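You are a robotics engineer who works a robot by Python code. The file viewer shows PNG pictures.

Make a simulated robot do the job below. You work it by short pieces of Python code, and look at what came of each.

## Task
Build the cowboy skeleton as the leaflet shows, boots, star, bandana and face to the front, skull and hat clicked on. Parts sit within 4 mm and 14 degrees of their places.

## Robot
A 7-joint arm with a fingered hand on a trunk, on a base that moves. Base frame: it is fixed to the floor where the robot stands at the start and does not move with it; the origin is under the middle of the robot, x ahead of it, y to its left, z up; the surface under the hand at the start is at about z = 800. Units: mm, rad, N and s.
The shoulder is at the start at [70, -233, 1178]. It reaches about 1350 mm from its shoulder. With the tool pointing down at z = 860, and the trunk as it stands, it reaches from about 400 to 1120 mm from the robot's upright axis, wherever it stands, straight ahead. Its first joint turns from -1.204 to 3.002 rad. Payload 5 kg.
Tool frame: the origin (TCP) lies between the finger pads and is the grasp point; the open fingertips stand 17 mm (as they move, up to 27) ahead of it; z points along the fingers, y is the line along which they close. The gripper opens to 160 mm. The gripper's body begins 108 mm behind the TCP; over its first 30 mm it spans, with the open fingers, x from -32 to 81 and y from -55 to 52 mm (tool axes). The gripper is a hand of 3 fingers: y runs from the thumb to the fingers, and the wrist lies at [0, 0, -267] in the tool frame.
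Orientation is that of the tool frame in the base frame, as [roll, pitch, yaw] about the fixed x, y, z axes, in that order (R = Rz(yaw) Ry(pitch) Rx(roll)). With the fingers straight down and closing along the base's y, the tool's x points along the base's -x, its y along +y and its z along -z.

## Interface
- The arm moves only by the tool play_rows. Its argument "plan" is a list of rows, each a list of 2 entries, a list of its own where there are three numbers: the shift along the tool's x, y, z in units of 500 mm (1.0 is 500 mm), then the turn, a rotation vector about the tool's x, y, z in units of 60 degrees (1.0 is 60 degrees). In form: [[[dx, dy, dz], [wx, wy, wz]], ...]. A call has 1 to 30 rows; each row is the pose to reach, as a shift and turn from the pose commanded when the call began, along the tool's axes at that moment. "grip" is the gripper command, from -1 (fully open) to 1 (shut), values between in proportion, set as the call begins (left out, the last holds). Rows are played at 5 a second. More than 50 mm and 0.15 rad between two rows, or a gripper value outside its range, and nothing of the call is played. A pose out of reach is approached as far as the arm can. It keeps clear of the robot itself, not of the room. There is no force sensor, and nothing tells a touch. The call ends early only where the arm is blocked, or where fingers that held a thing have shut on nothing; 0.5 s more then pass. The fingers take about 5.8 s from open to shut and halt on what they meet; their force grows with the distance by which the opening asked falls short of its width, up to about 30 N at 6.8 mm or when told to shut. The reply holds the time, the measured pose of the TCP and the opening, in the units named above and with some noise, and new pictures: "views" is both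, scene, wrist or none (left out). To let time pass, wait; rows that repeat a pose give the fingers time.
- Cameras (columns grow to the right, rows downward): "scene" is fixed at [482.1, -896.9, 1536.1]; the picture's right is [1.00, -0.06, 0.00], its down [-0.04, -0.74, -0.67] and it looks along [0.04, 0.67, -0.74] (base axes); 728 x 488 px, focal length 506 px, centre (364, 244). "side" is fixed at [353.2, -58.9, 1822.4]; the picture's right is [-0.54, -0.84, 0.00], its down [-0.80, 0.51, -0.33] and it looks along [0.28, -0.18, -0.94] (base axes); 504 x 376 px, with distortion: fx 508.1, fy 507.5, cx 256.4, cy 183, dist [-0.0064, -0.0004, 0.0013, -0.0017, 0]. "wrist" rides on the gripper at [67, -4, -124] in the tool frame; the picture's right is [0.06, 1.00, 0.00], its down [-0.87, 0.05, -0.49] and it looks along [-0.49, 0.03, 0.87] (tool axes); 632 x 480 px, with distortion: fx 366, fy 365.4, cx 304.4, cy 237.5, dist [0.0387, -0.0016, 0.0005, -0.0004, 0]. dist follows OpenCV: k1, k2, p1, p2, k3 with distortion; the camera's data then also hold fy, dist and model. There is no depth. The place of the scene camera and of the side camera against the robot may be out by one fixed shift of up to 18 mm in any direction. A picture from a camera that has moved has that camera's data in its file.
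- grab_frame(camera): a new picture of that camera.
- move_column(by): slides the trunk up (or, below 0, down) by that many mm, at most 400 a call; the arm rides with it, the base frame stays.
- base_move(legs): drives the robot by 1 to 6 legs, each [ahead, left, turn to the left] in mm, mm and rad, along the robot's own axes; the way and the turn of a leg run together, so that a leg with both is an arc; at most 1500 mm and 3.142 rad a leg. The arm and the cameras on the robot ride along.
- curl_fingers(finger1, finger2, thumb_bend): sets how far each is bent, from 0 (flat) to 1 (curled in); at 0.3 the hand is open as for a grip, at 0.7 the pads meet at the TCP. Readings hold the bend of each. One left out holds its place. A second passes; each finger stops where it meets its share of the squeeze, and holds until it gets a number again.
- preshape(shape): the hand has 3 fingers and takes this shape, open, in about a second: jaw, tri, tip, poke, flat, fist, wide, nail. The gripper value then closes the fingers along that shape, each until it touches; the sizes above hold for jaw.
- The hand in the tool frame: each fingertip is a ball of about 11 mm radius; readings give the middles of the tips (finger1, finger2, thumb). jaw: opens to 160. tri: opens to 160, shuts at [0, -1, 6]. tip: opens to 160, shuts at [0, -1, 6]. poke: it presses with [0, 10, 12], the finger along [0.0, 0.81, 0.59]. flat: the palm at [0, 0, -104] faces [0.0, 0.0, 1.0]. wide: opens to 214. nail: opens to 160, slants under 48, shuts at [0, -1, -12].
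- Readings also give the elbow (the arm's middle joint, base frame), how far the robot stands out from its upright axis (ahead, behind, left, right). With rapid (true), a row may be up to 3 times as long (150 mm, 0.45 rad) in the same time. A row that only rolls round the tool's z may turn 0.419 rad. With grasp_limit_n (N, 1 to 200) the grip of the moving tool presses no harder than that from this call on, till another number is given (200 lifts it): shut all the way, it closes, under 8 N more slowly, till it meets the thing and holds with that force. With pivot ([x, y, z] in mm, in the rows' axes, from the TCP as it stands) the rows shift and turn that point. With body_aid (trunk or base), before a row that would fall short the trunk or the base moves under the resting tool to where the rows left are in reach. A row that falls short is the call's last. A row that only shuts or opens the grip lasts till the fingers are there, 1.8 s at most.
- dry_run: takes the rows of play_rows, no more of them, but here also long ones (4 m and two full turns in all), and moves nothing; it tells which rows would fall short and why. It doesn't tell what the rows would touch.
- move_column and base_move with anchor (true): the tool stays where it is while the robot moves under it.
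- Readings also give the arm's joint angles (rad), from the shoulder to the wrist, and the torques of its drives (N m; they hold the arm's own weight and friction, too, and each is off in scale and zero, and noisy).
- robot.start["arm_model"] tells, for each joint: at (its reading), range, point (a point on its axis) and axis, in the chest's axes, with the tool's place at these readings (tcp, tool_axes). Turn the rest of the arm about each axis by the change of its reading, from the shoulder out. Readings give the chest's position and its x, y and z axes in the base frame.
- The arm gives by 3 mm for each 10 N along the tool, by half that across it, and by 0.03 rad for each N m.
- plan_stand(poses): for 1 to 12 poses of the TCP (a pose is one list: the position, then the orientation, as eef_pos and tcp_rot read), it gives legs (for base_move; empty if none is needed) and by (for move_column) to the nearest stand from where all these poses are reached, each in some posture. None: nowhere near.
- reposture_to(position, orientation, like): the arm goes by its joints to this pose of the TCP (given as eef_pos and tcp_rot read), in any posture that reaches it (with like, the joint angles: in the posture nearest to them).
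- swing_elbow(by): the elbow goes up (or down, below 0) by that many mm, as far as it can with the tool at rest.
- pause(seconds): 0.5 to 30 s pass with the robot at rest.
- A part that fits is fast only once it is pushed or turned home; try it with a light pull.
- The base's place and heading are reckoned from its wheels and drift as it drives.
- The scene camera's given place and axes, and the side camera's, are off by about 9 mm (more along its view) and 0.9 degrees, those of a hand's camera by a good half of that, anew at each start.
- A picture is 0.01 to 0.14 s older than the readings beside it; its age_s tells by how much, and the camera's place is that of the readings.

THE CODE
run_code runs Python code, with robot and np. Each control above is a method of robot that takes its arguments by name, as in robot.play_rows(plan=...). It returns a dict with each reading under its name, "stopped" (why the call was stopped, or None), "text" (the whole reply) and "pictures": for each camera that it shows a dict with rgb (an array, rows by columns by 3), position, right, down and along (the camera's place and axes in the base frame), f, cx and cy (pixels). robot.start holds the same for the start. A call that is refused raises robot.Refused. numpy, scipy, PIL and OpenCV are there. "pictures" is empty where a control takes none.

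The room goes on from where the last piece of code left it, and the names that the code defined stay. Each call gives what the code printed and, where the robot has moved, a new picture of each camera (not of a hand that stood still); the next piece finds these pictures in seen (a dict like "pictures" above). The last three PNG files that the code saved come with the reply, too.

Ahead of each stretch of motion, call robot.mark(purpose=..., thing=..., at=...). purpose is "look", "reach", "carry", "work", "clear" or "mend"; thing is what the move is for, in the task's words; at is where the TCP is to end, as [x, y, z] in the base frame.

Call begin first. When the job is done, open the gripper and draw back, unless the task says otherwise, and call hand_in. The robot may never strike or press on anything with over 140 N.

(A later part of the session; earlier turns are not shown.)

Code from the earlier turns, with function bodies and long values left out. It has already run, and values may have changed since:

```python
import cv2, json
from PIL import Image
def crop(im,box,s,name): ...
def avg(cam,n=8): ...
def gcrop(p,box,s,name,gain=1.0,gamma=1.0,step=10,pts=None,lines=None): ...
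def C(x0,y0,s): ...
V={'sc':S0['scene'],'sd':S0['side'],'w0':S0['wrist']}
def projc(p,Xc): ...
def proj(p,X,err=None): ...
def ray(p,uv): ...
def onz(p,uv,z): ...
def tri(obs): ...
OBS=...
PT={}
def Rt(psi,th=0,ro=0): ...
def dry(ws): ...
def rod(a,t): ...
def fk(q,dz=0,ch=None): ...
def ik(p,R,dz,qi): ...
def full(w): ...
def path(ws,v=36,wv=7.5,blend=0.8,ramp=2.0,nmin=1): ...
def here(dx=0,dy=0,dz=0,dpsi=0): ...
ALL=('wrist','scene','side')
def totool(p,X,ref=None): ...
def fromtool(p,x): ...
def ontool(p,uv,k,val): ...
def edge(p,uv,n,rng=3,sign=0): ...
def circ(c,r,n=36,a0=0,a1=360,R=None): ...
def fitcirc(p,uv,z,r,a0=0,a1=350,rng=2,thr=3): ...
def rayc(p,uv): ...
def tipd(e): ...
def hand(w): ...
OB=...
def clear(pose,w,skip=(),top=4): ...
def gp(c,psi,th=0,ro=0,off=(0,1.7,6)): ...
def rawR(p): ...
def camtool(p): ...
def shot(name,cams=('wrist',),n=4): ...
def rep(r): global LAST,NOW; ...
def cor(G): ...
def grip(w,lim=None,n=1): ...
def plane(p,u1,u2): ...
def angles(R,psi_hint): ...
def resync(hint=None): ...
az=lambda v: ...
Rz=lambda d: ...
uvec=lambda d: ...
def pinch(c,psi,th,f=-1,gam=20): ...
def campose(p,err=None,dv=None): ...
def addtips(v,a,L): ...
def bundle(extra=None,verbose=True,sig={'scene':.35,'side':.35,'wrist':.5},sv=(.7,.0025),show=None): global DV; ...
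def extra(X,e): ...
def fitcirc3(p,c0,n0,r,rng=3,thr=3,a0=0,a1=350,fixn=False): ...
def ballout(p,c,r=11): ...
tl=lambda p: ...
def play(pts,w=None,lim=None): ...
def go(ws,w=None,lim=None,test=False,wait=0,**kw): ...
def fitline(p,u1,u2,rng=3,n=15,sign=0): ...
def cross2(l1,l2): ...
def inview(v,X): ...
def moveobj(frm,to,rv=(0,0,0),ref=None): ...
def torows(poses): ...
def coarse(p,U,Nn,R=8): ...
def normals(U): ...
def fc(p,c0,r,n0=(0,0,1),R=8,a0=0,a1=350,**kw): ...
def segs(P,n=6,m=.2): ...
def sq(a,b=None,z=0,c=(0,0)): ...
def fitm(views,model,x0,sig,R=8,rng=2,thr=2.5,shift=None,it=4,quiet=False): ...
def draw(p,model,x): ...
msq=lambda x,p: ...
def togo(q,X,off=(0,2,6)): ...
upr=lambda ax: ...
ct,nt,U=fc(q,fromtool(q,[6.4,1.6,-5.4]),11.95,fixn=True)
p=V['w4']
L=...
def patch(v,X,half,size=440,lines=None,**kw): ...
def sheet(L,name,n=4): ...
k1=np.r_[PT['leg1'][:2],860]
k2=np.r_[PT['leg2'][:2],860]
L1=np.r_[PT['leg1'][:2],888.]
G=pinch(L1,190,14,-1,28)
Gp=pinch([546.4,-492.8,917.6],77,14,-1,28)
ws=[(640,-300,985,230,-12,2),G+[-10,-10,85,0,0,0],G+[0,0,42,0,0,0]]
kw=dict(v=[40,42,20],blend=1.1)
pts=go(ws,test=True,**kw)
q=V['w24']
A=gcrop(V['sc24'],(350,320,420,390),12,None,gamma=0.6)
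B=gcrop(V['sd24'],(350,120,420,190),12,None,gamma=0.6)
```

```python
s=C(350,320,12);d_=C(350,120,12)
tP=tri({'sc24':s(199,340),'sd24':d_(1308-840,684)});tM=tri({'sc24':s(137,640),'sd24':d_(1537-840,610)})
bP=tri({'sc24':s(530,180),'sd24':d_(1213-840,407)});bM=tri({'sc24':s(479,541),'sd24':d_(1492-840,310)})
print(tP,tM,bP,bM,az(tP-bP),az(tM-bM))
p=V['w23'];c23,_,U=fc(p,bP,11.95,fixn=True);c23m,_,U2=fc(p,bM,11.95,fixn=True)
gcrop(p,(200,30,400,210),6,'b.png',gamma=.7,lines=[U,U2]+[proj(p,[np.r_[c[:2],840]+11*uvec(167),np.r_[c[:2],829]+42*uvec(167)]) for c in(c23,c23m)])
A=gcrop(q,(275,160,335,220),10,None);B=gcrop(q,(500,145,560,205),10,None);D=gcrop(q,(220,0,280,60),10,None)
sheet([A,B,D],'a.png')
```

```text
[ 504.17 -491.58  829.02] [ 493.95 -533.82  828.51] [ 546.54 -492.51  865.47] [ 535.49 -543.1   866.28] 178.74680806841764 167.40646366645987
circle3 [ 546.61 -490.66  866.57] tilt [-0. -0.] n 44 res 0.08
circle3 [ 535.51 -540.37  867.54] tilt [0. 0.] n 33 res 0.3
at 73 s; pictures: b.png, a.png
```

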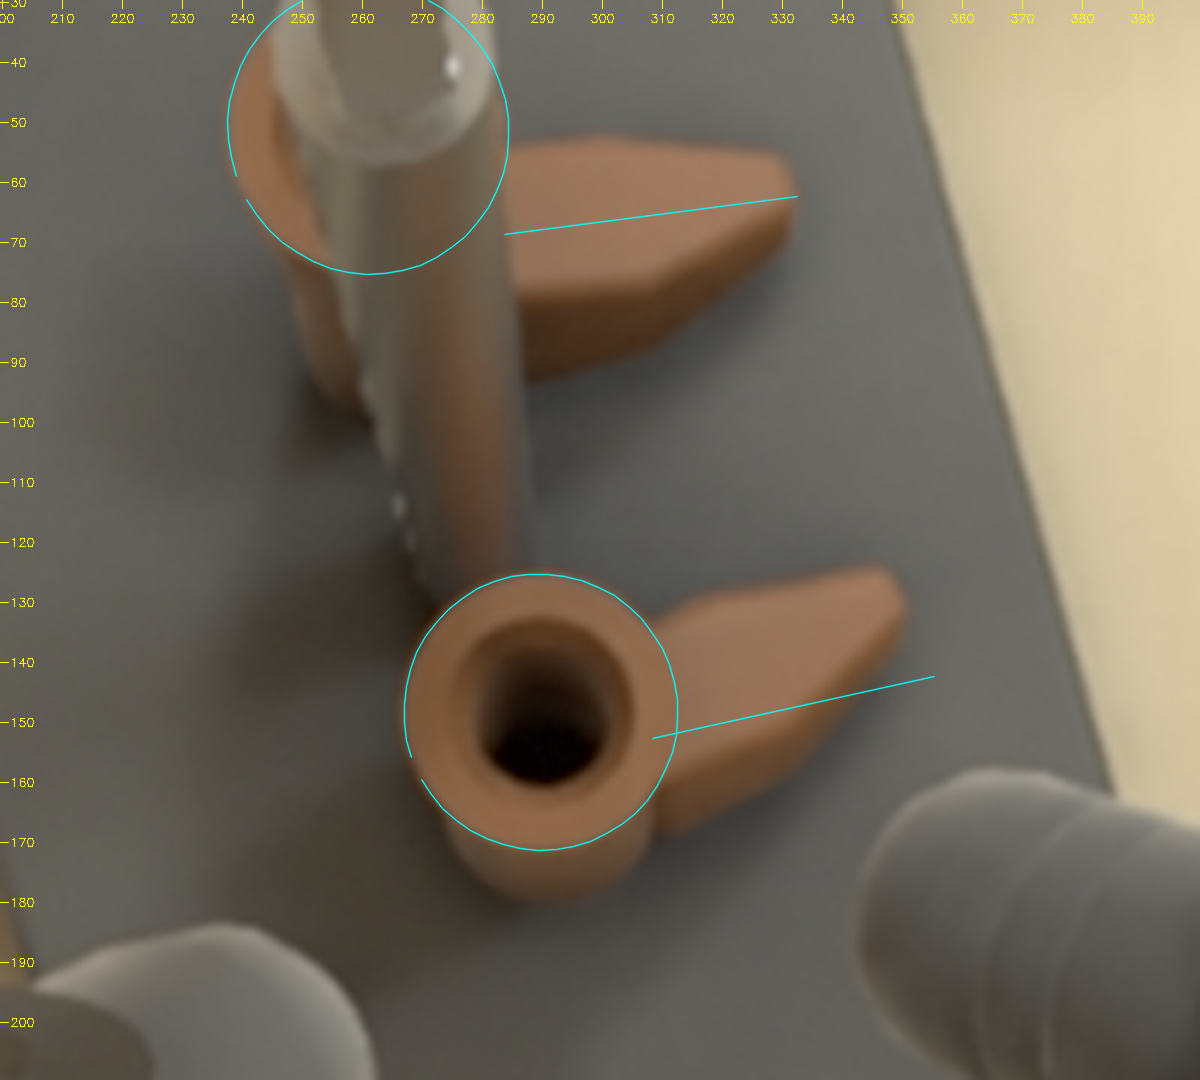

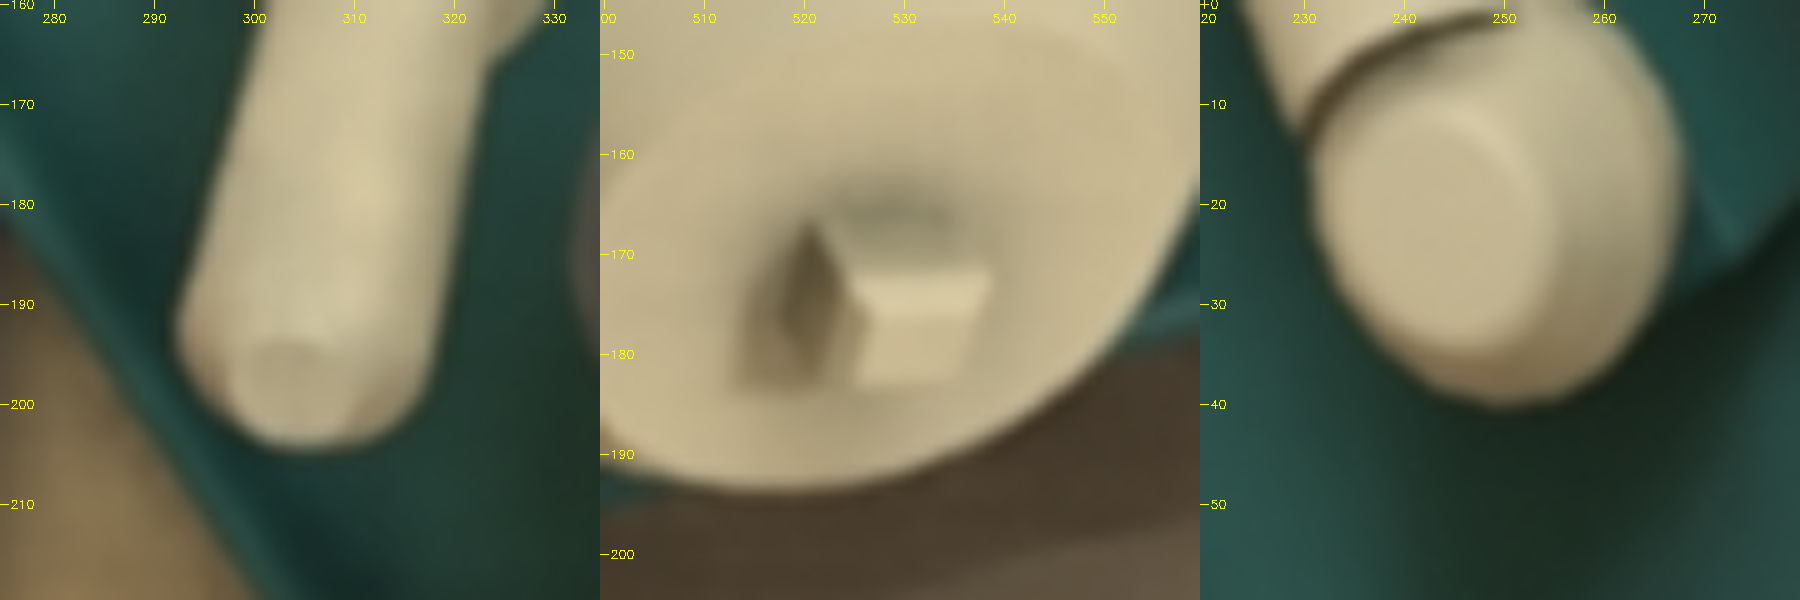

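```python
OBS['leg1']['w24']=C(275,160,10)(293,391);OBS['skullpeg']['w24']=C(500,145,10)(914-600,350);OBS['armB']['w24']=C(220,0,10)(1432-1200,237)
OBS['bootP']={'sc24':s(530,180),'sd24':d_(1213-840,407),'w23':tuple(proj(p,c23))};OBS['bootM']['sd24']=d_(1492-840,310)
del OBS['collar']['sd']
bundle(extra,False,show=['leg1','leg2','armB','skullpeg','bootP','bootM','collar'])
l1=inview('w24',PT['leg1']);print(l1,DV['w24'][:3])
hold=onz(q,(321,126),830);print('holder',hold)
d=togo(q,np.r_[l1[:2],888.5],(-7.5,-0.3,5.5));print(d)
go([here(d[0],d[1],-8),here(*d)],v=10,blend=.5)
shot('25',ALL);q=V['w25']
gcrop(q,(220,90,400,300),5,'a.png',gamma=.8,pts=proj(q,[l1,fromtool(q,(-7.5,-0.3,5.5))]))
gcrop(V['sc25'],(470,90,550,170),10,'b.png',gamma=.7)
```

```text
cost 52.7
scene [-0.27 12.57  3.11] [ 0.04 -0.26  0.24] sd [2.14 2.41 2.01] [0.15 0.13 0.13]
side [8.34 2.74 7.77] [-0.08  0.04 -0.16] sd [3.88 4.34 1.27] [0.24 0.21 0.07]
wrist [ 1.57  3.03 -6.45] [-0.21 -0.35 -0.17] sd [0.37 0.44 0.64] [0.13 0.11 0.09]
w6 [-0.74  0.13 -0.14] [ 0.   -0.   -0.02] meas-cam [-1.08 -1.09  0.11] cmd-cam [-1.34 -0.93  1.36]
w23 [-0.04 -0.49  0.1 ] [-0.02  0.    0.  ] meas-cam [-0.98 -1.09 -0.94] cmd-cam [-0.83 -1.21 -0.42]
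skullpeg [767.38  86.13 860.92] sd [0.44 0.71 0.91] {'w0': 0.2, 'sd': 0.5, 'w2': 0.7, 'sc': 0.7, 'w3': 0.5, 'w24': 0.7}
leg2 [859.25  47.65 906.25] sd [0.92 0.82 1.32] {'w0': 0.1, 'sd': 0.1, 'sc': 0.1}
leg1 [837.87  -8.47 907.23] sd [0.47 0.56 0.84] {'w2': 0.2, 'w0': 0.6, 'w3': 0.3, 'w24': 0.6}
armB [813.1  -75.14 860.74] sd [0.58 0.49 1.19] {'w0': 0.6, 'sd': 0.4, 'sc': 0.4, 'w24': 0.6}
collar [ 540.9  -518.09  928.13] sd [0.43 0.56 0.72] {'w13': 0.1, 'sc': 0.3, 'w20': 0.1}
bootM [ 535.12 -542.46  865.04] sd [0.47 0.68 0.96] {'w16': 0.1, 'sc17': 0.1, 'sd24': 0.2}
bootP [ 546.39 -491.53  864.14] sd [0.5  0.54 1.06] {'sc24': 0.2, 'sd24': 0.3, 'w23': 0.1}
[837.58  -9.36 908.07] [ 0.26  0.93 -0.85]
holder [836.64  -9.69 830.  ]
[  0.91  -0.97 -43.26]
t 74.6 stop None tcp [830.57 -12.65 890.38] d [-1.53  0.58 -0.07] drot [-0.09 -0.07  0.16] w 25.1 meas-cam [ 1.23 -1.65 -0.68]
  tips [[14.6, 22.3, 5.7], [-15.3, 22.9, 6.5], [-0.2, -23.6, 3.8]] q [1.482, 0.323, -2.021, 1.534, -0.962, -0.281, 0.525] tq [59.36, 0.49, 17.71, 1.89, 0.45, -0.4, -0.07] chest [8.6, -4.1, 1509.6]
at 75 s; pictures: scene, wrist, side, a.png, b.png
```

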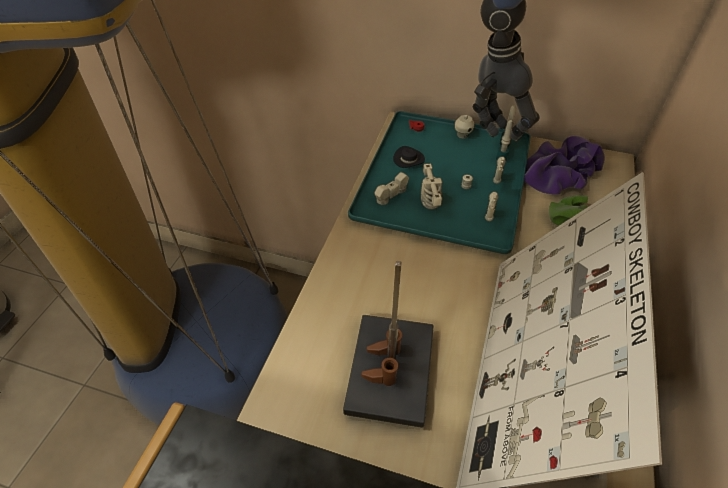

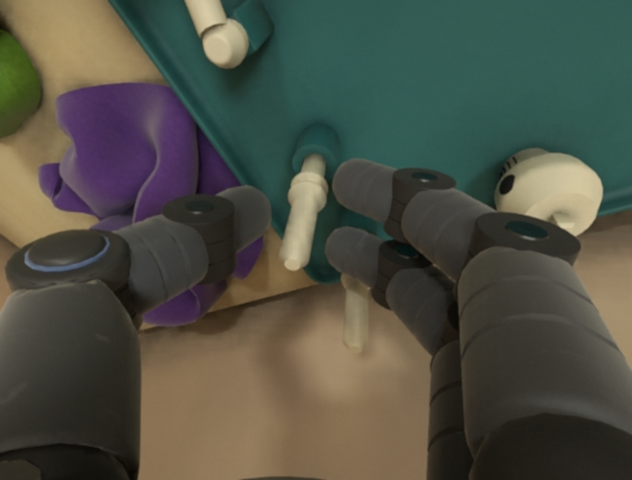

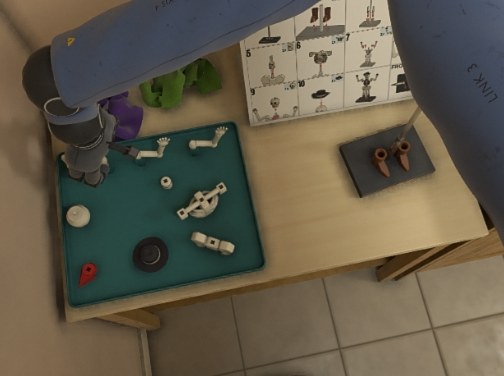

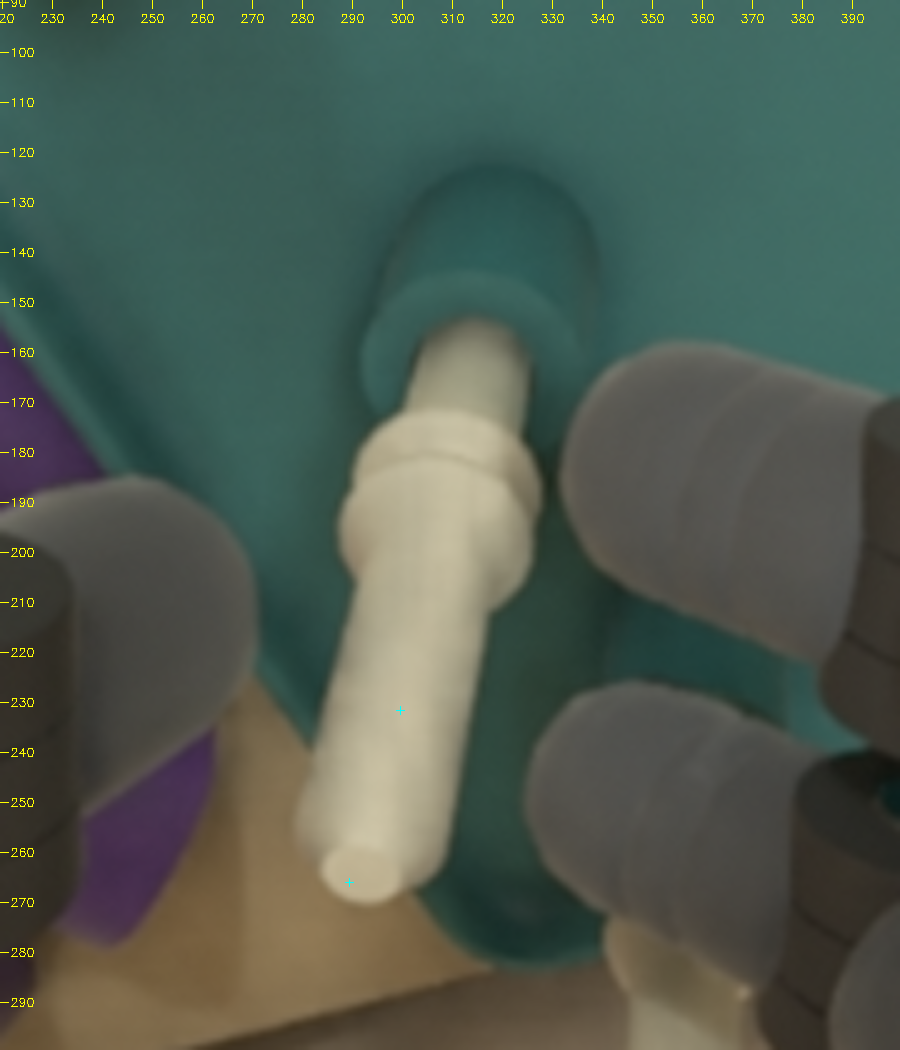

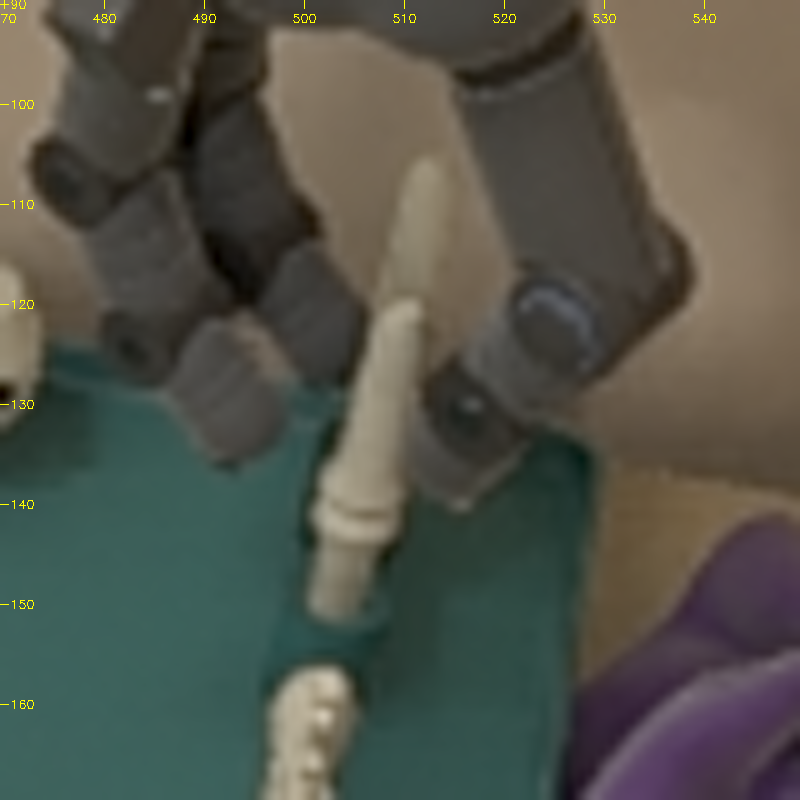

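```python
a=C(220,90,5)
OBS['leg1']['w25']=a(361,874);OBS['leg2']['w25']=(355.6,350.2)
bundle(extra,False,show=['leg1','leg2'])
l1=inview('w25',PT['leg1']);d=togo(q,np.r_[l1[:2],887],(-7.5,-0.3,5.5));print(d)
if np.linalg.norm(d[:2])>1.0: play([here(d[0],d[1],0)],w=16,lim=4)
grip(1,4)
shot('26')
robot.mark(purpose='carry',thing='leg',at=list(Gp[:3]))
go([here(dz=15)],v=6,ramp=1)
shot('27',ALL)
sheet([gcrop(V[v],(220,90,400,300),5,None,gamma=.8) for v in('w26','w27')],'a.png')
gcrop(V['sc27'],(470,90,550,170),10,'b.png',gamma=.7)
```

```text
cost 55.0
scene [-1.02 12.58  3.31] [ 0.03 -0.22  0.16] sd [2.09 2.41 1.99] [0.15 0.13 0.12]
side [8.53 3.77 7.97] [-0.02  0.03 -0.16] sd [3.88 4.31 1.25] [0.24 0.21 0.07]
wrist [ 1.61  3.   -6.37] [-0.22 -0.37 -0.17] sd [0.36 0.43 0.62] [0.13 0.11 0.09]
w6 [-0.75  0.15 -0.14] [ 0.   -0.   -0.02] meas-cam [-1.08 -1.09  0.11] cmd-cam [-1.34 -0.93  1.36]
w23 [-0.05 -0.46  0.09] [-0.02  0.    0.  ] meas-cam [-0.98 -1.09 -0.94] cmd-cam [-0.83 -1.21 -0.42]
leg2 [858.14  47.4  907.76] sd [0.77 0.75 0.98] {'w0': 0.4, 'sd': 0.1, 'sc': 0.5, 'w25': 0.3}
leg1 [837.77  -8.48 907.04] sd [0.47 0.49 0.77] {'w2': 0.2, 'w0': 0.4, 'w3': 0.4, 'w24': 0.5, 'w25': 0.3}
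[-0.55 -0.52  0.32]
t 76.3 stop None tcp [830.54 -12.53 890.06] d [-1.56  0.69 -0.38] drot [-0.09 -0.05  0.16] w 3.8 meas-cam [ 1.16 -1.67 -0.66]
  tips [[14.9, 8.4, 6.7], [-14.4, 12.4, 6.3], [0.0, -12.8, 4.1]] q [1.482, 0.323, -2.021, 1.532, -0.962, -0.281, 0.525] tq [60.03, 0.64, 17.58, 1.65, 0.34, -0.53, 0.01] chest [8.6, -4.1, 1509.6]
t 77.7 stop None tcp [831.75 -12.38 905.92] d [-0.35  0.85  0.47] drot [-0.07 -0.01  0.17] w 3.6 meas-cam [-0.25 -0.92 -0.52]
  tips [[14.9, 8.4, 6.7], [-14.4, 12.4, 6.3], [0.0, -12.8, 4.1]] q [1.497, 0.33, -2.011, 1.552, -0.981, -0.276, 0.536] tq [59.77, 0.48, 18.1, 1.82, 0.21, -0.47, -0.01] chest [8.6, -4.2, 1509.6]
at 78 s; pictures: scene, wrist, side, a.png, b.png
```

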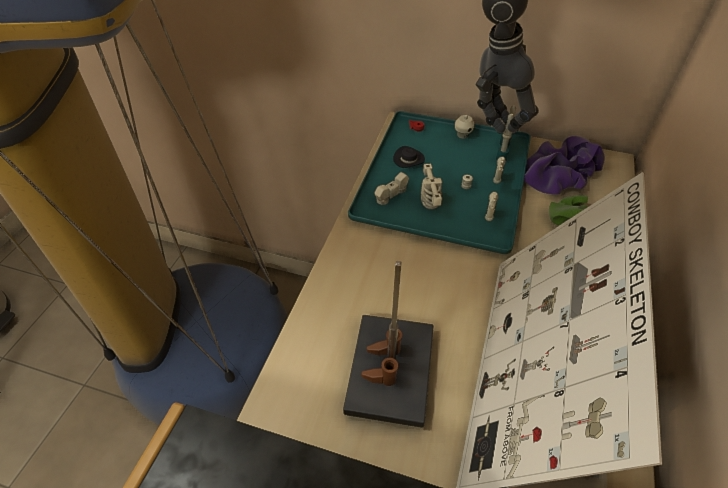

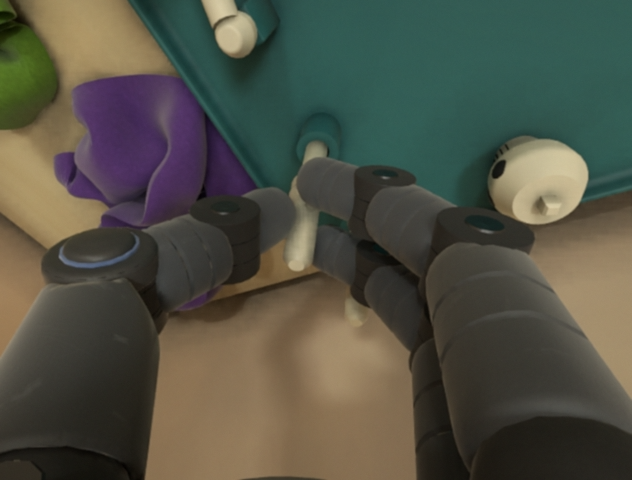

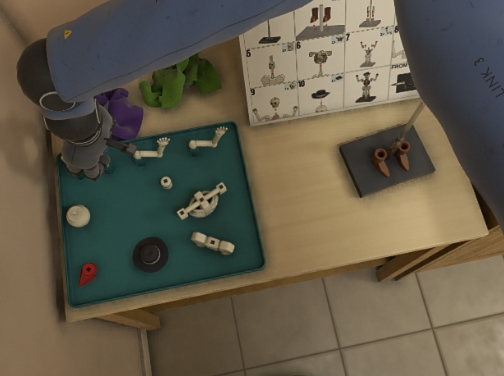

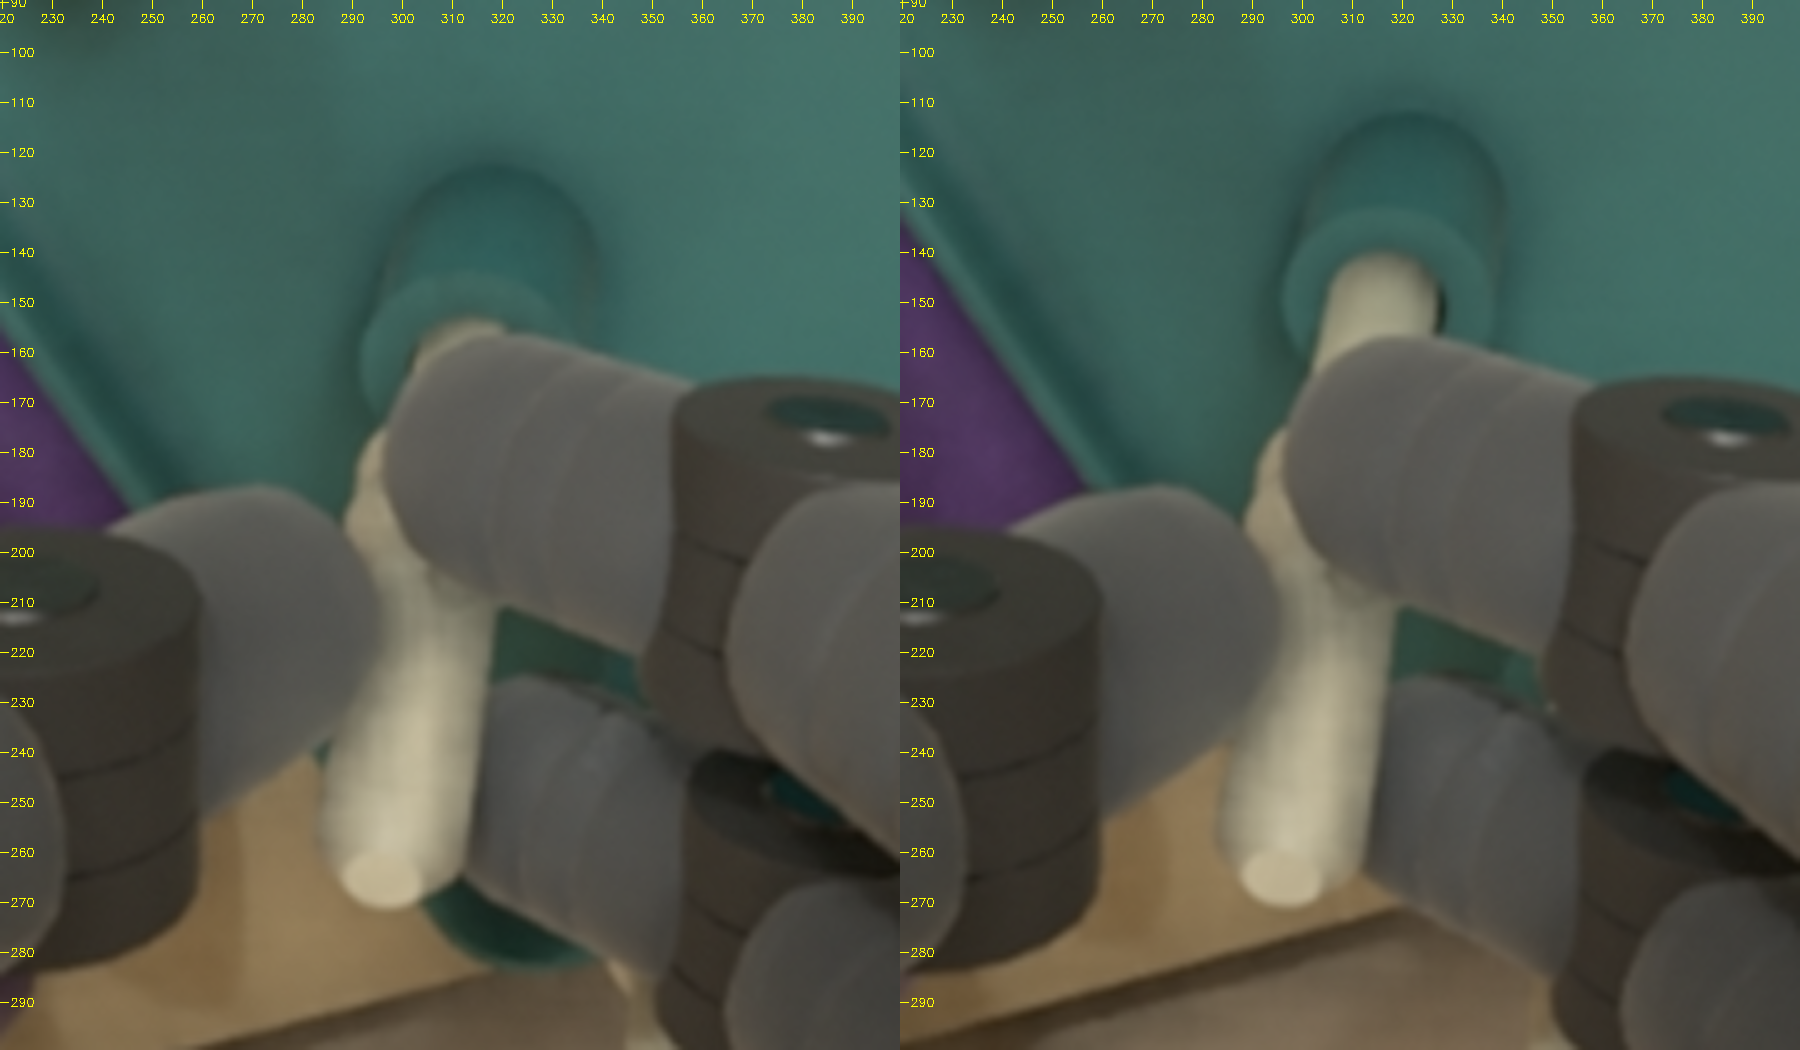

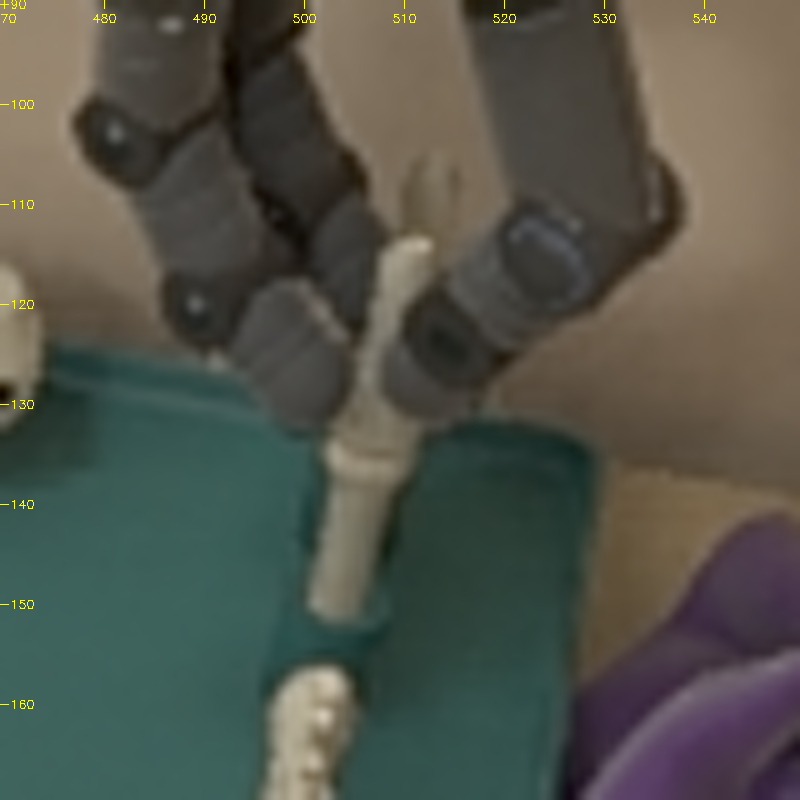

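```python
for k in('leg1','knee1'):del OB[k]
BP=np.array([546.4,-492.3,864.7]);BM=np.array([535.2,-542.6,864.7])
H=pinch(BP+[.5,2,12+82],77,14,-1,28)
ws=[here(dz=38),(790,-30,968,212,12.3,6.7),(590,-400,968,112,12.3,6.7),H]
kw=dict(v=[13,26,36,22],blend=1.0)
pts=go(ws,test=True,**kw);print(min(clear(p,5,top=1) for p in pts))
go(ws,**kw)
shot('28',ALL);q=V['w28']
cP,_,U=fc(q,BP,11.95,fixn=True)
gcrop(q,(220,70,400,300),5,'a.png',gamma=.8,lines=[U])
A=gcrop(V['sc28'],(360,260,430,355),11,None,gamma=0.6);B=gcrop(V['sd28'],(350,100,420,195),11,None,gamma=0.6)
sheet([A,B],'b.png')
```

```text
25 rows: every row is in reach
[(15.5, 'rod', 'f-15d')]
t 83.2 stop None tcp [ 543.07 -481.07  962.46] d [-2.43  0.81  0.06] drot [-0.45  0.07  0.13] w 2.0 meas-cam [ 1.23 -0.83 -0.36]
  tips [[14.1, 6.4, 4.7], [-14.4, 12.4, 6.3], [-0.5, -14.7, 5.2]] q [1.656, 1.068, -2.178, 2.08, -1.321, -0.311, 2.314] tq [38.27, -2.54, 14.61, 4.62, -1.04, -0.31, -0.05] chest [4.3, -7.9, 1514.5]
circle3 [ 544.36 -491.47  867.85] tilt [0. 0.] n 46 res 0.21
at 83 s; pictures: scene, wrist, side, a.png, b.png
```

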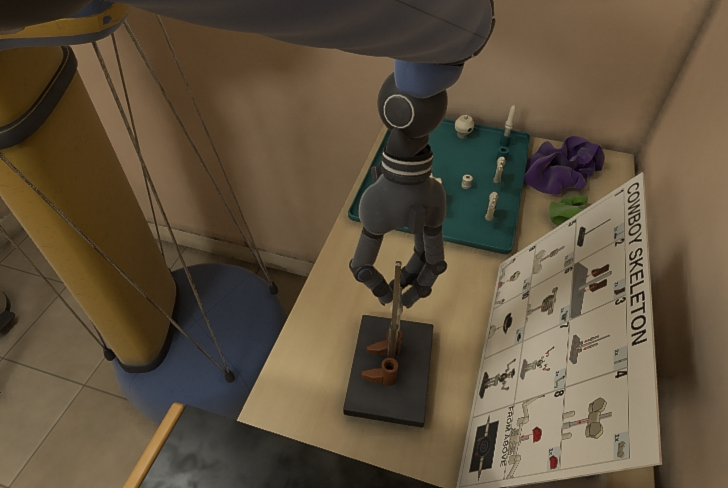

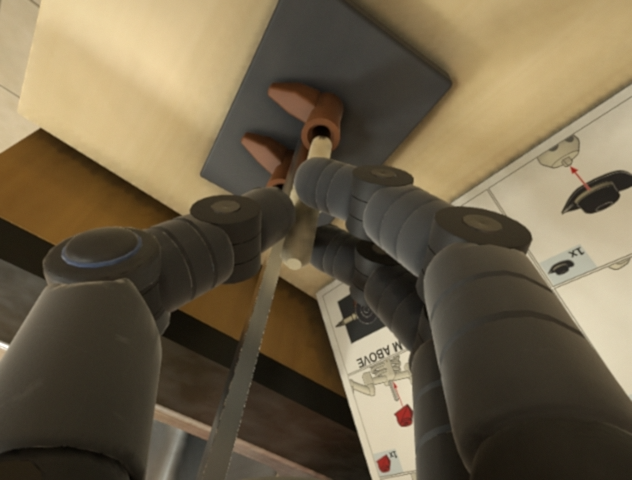

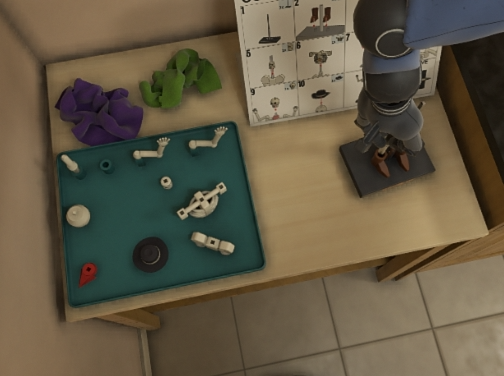

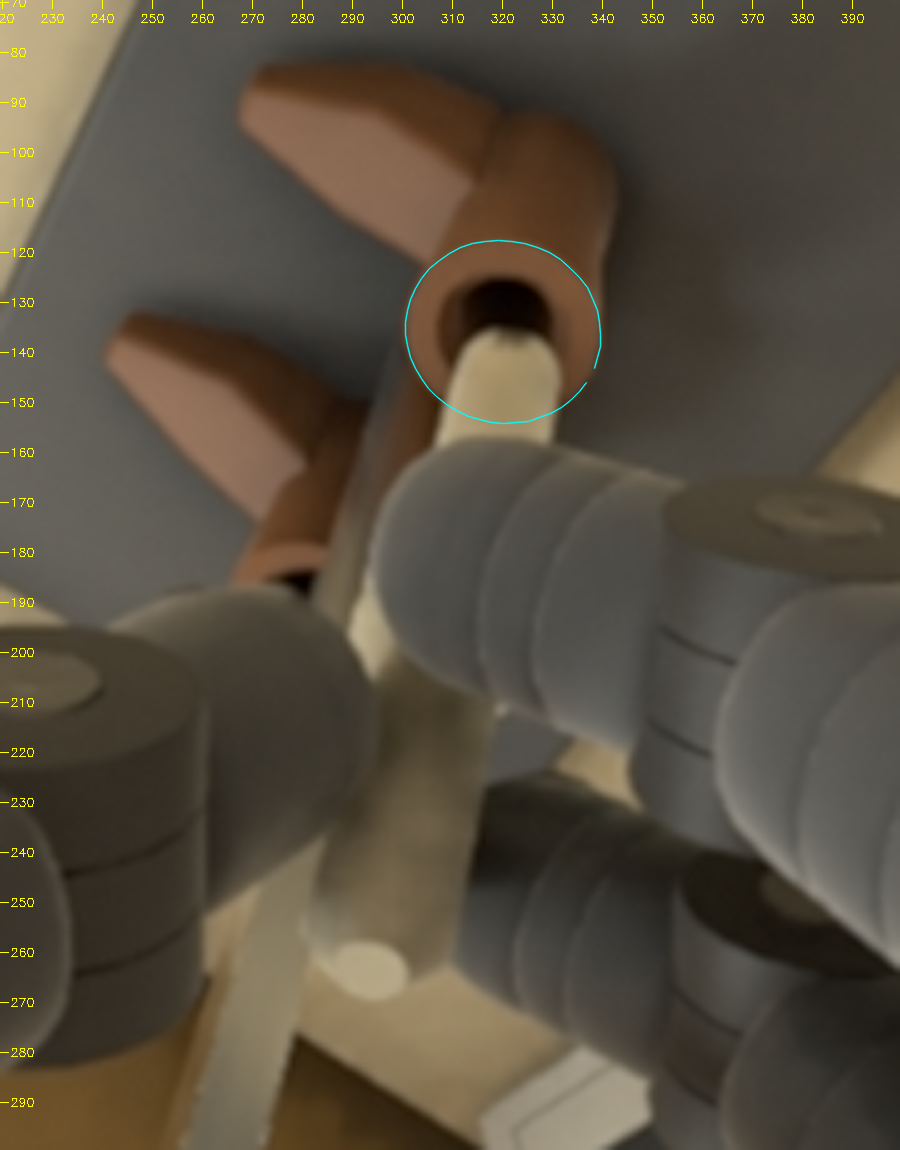

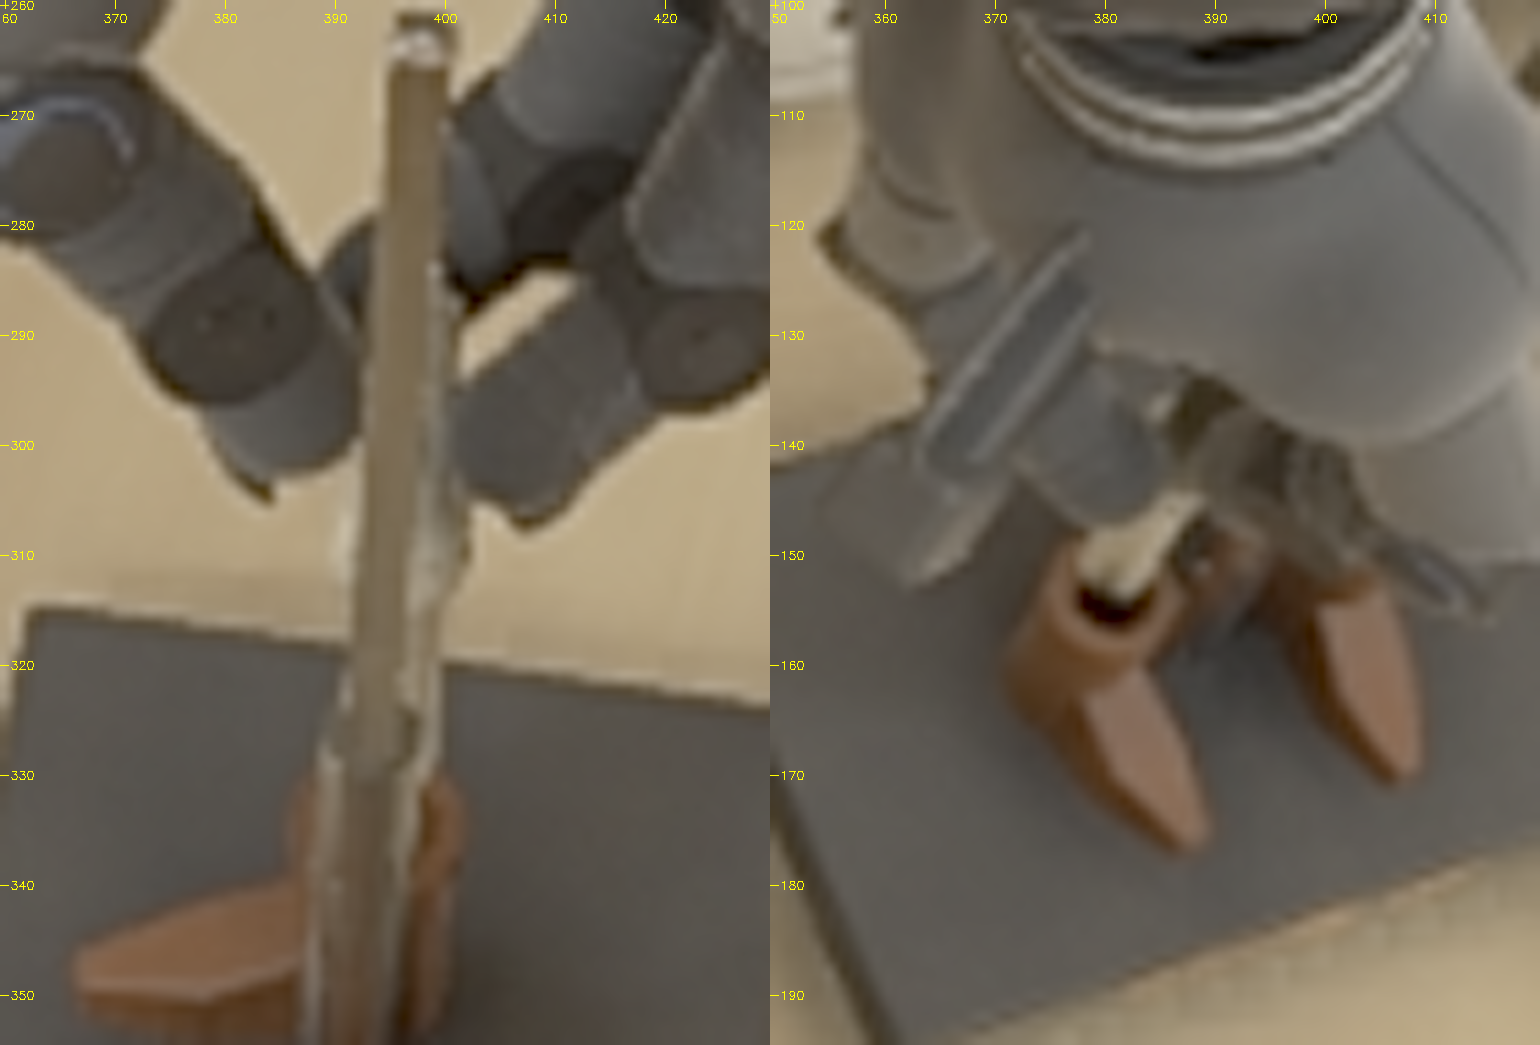

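```python
a=C(220,70,5);d_=C(350,100,11)
mouth=tri({'w28':proj(q,cP),'sd24':OBS['bootP']['sd24']});print('mouth',mouth,onz(q,proj(q,cP),865))
tip=tri({'w28':a(507,349),'sd28':d_(1114-770,580)});top=tri({'w28':a(369,970),'sd28':(388,134)});print('tip',tip)
tt=totool(V['w25'],inview('w25',PT['leg1']));print(tt,fromtool(q,tt));top=onz(q,a(369,970),fromtool(q,tt)[2]);print('top',top)
for Lg in(100,101,102,103):print(Lg,onz(q,a(507,349),top[2]-Lg))
def sil(p,A,B,r,n=8):
    o,_=campose(p);A=np.array(A,float);B=np.array(B,float);u=(B-A)/np.linalg.norm(B-A);v=o-A;v=v-u*(v@u);D=np.linalg.norm(v);v/=D;w=np.cross(u,v)
    return [A+(B-A)*np.linspace(0,1,n)[:,None]+r*(v*r/D+s*w*np.sqrt(1-r*r/D/D)) for s in(1,-1)]
def legl(p,tip,top):
    u=(top-tip)/np.linalg.norm(top-tip);return sil(p,tip+5*u,top-5*u,5.85)+[circ(tip,3),circ(tip+5*u,5.85),circ(top,3)]
tp=onz(q,a(507,349),top[2]-102)
sheet([patch(v,tp,20,600,lines=legl(V[v],tp,top)+[circ(onz(q,proj(q,cP),865),11.95)],gamma=.7) for v in('w28','sd28','sc28')],'a.png')
```

```text
mouth [ 543.36 -484.58  881.  ] [ 544.56 -492.92  865.  ]
tip [ 544.34 -484.6   884.4 ]
[-11.11  -2.73 -14.41] [ 544.2  -488.66  979.19]
top [ 544.56 -487.84  979.19]
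100 [ 544.7  -487.18  879.19]
101 [ 544.77 -487.7   878.19]
102 [ 544.85 -488.21  877.19]
103 [ 544.92 -488.73  876.19]
at 83 s; pictures: a.png
```

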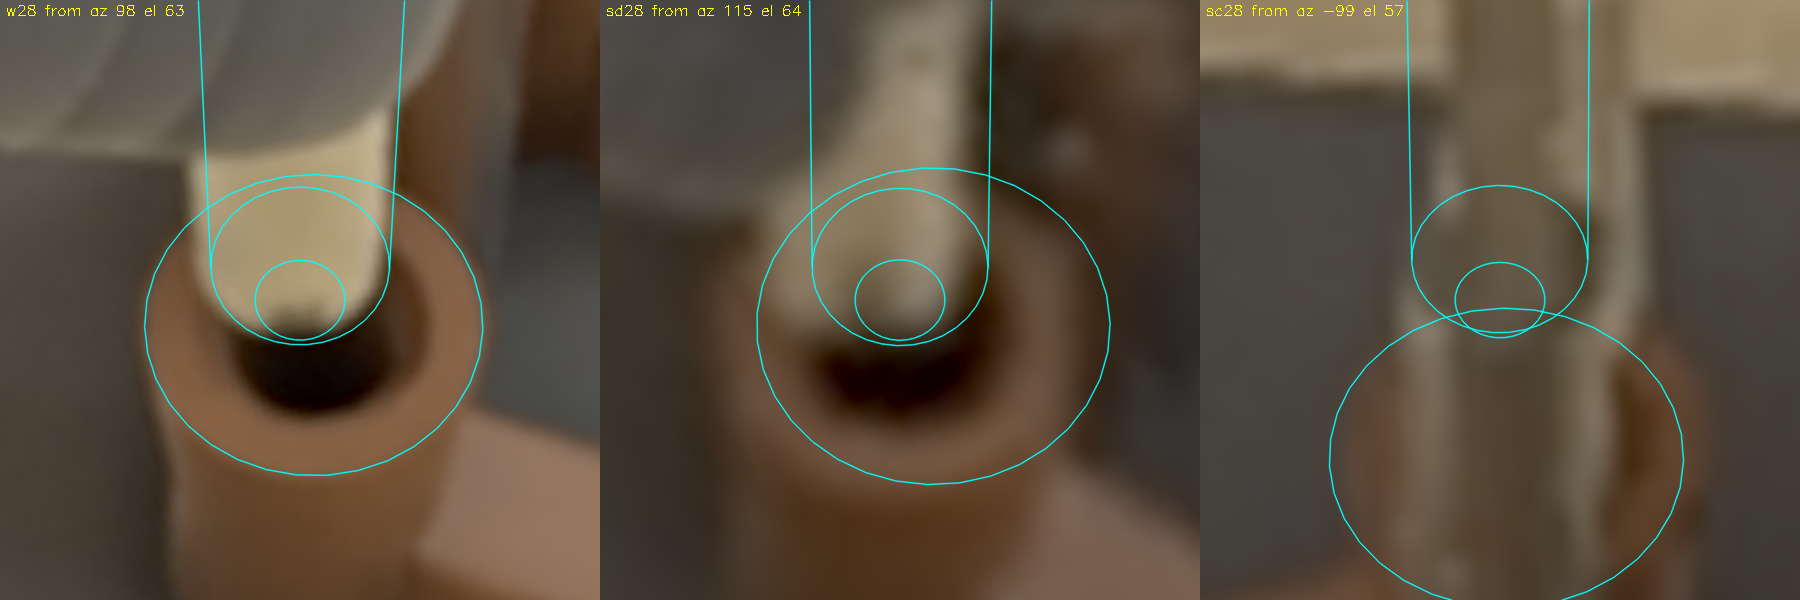

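```python
go([here(-.8,-3.7,-6),here(-.8,-3.7,-26)],v=5,blend=.5,ramp=1)
shot('29',ALL);q=V['w29']
cP,_,U=fc(q,BP,11.95,fixn=True,a0=-40,a1=230)
gcrop(q,(220,70,400,300),5,'a.png',gamma=.8,lines=[U],pts=[a(369,970)])
```

```text
t 85.5 stop None tcp [ 543.67 -485.14  937.56] d [-1.03  0.44  1.16] drot [-0.45  0.06  0.25] w 1.5 meas-cam [ 0.43 -0.16 -0.86]
  tips [[14.7, 6.3, 4.8], [-14.4, 12.4, 6.3], [-0.1, -12.6, 4.9]] q [1.613, 1.059, -2.18, 2.046, -1.285, -0.335, 2.29] tq [38.44, -0.99, 14.3, 4.4, -0.98, -0.28, 0.03] chest [4.2, -8.0, 1514.5]
circle3 [ 544.57 -493.16  866.7 ] tilt [ 0. -0.] n 44 res 0.18
at 86 s; pictures: scene, wrist, side, a.png
```

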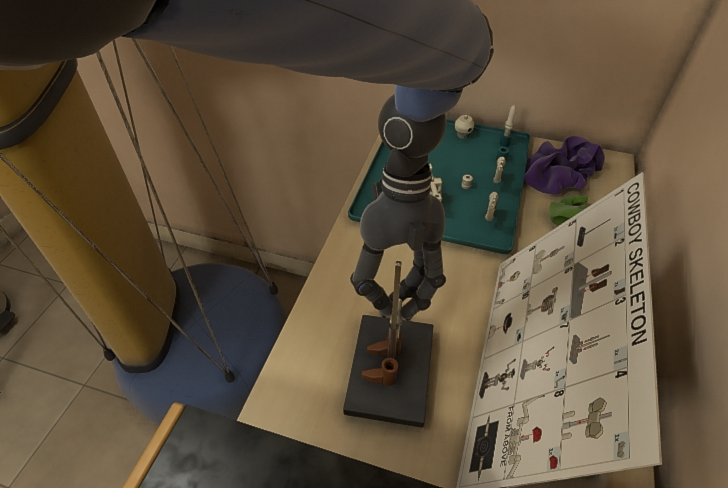

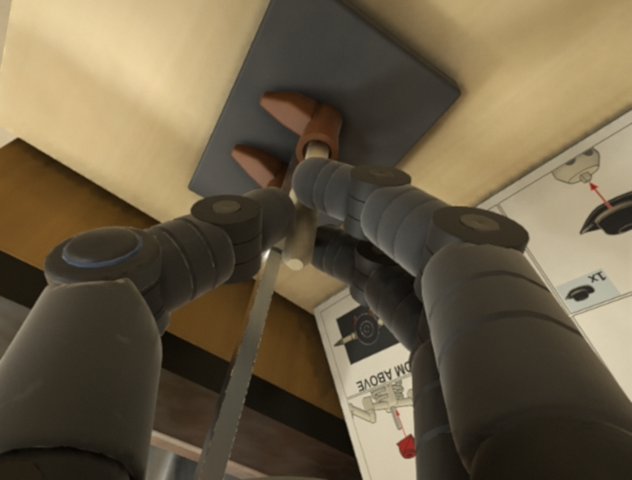

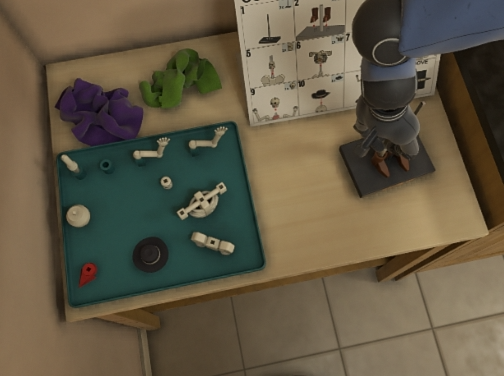

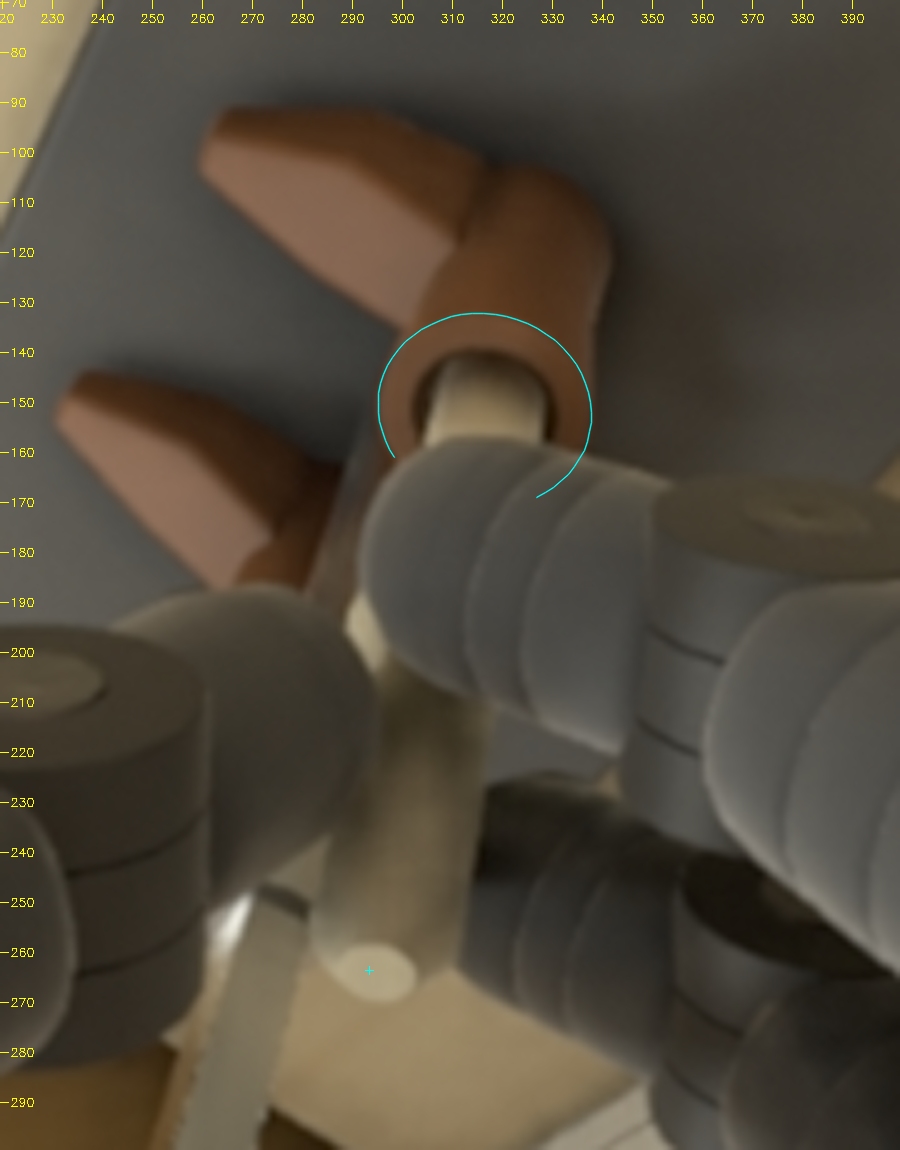

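```python
go([here(0,0,-18)],v=5,ramp=1.2)
shot('30',ALL);q=V['w30']
print(onz(q,a(369,970),fromtool(q,tt)[2]))
gcrop(q,(220,70,400,300),5,'a.png',gamma=.7,pts=[a(376,972)])
```

```text
t 86.8 stop None tcp [ 543.65 -485.45  918.87] d [-1.05  0.13  0.47] drot [-0.4   0.11  0.23] w 1.5 meas-cam [ 2.75 -1.75  0.83]
  tips [[14.7, 6.3, 4.8], [-14.4, 12.4, 6.3], [-0.1, -12.6, 4.9]] q [1.581, 1.051, -2.18, 2.023, -1.26, -0.351, 2.278] tq [38.77, 0.82, 14.81, 4.81, -0.84, -0.41, -0.01] chest [4.3, -8.0, 1514.5]
[ 545.16 -492.23  935.59]
at 87 s; pictures: scene, wrist, side, a.png
```

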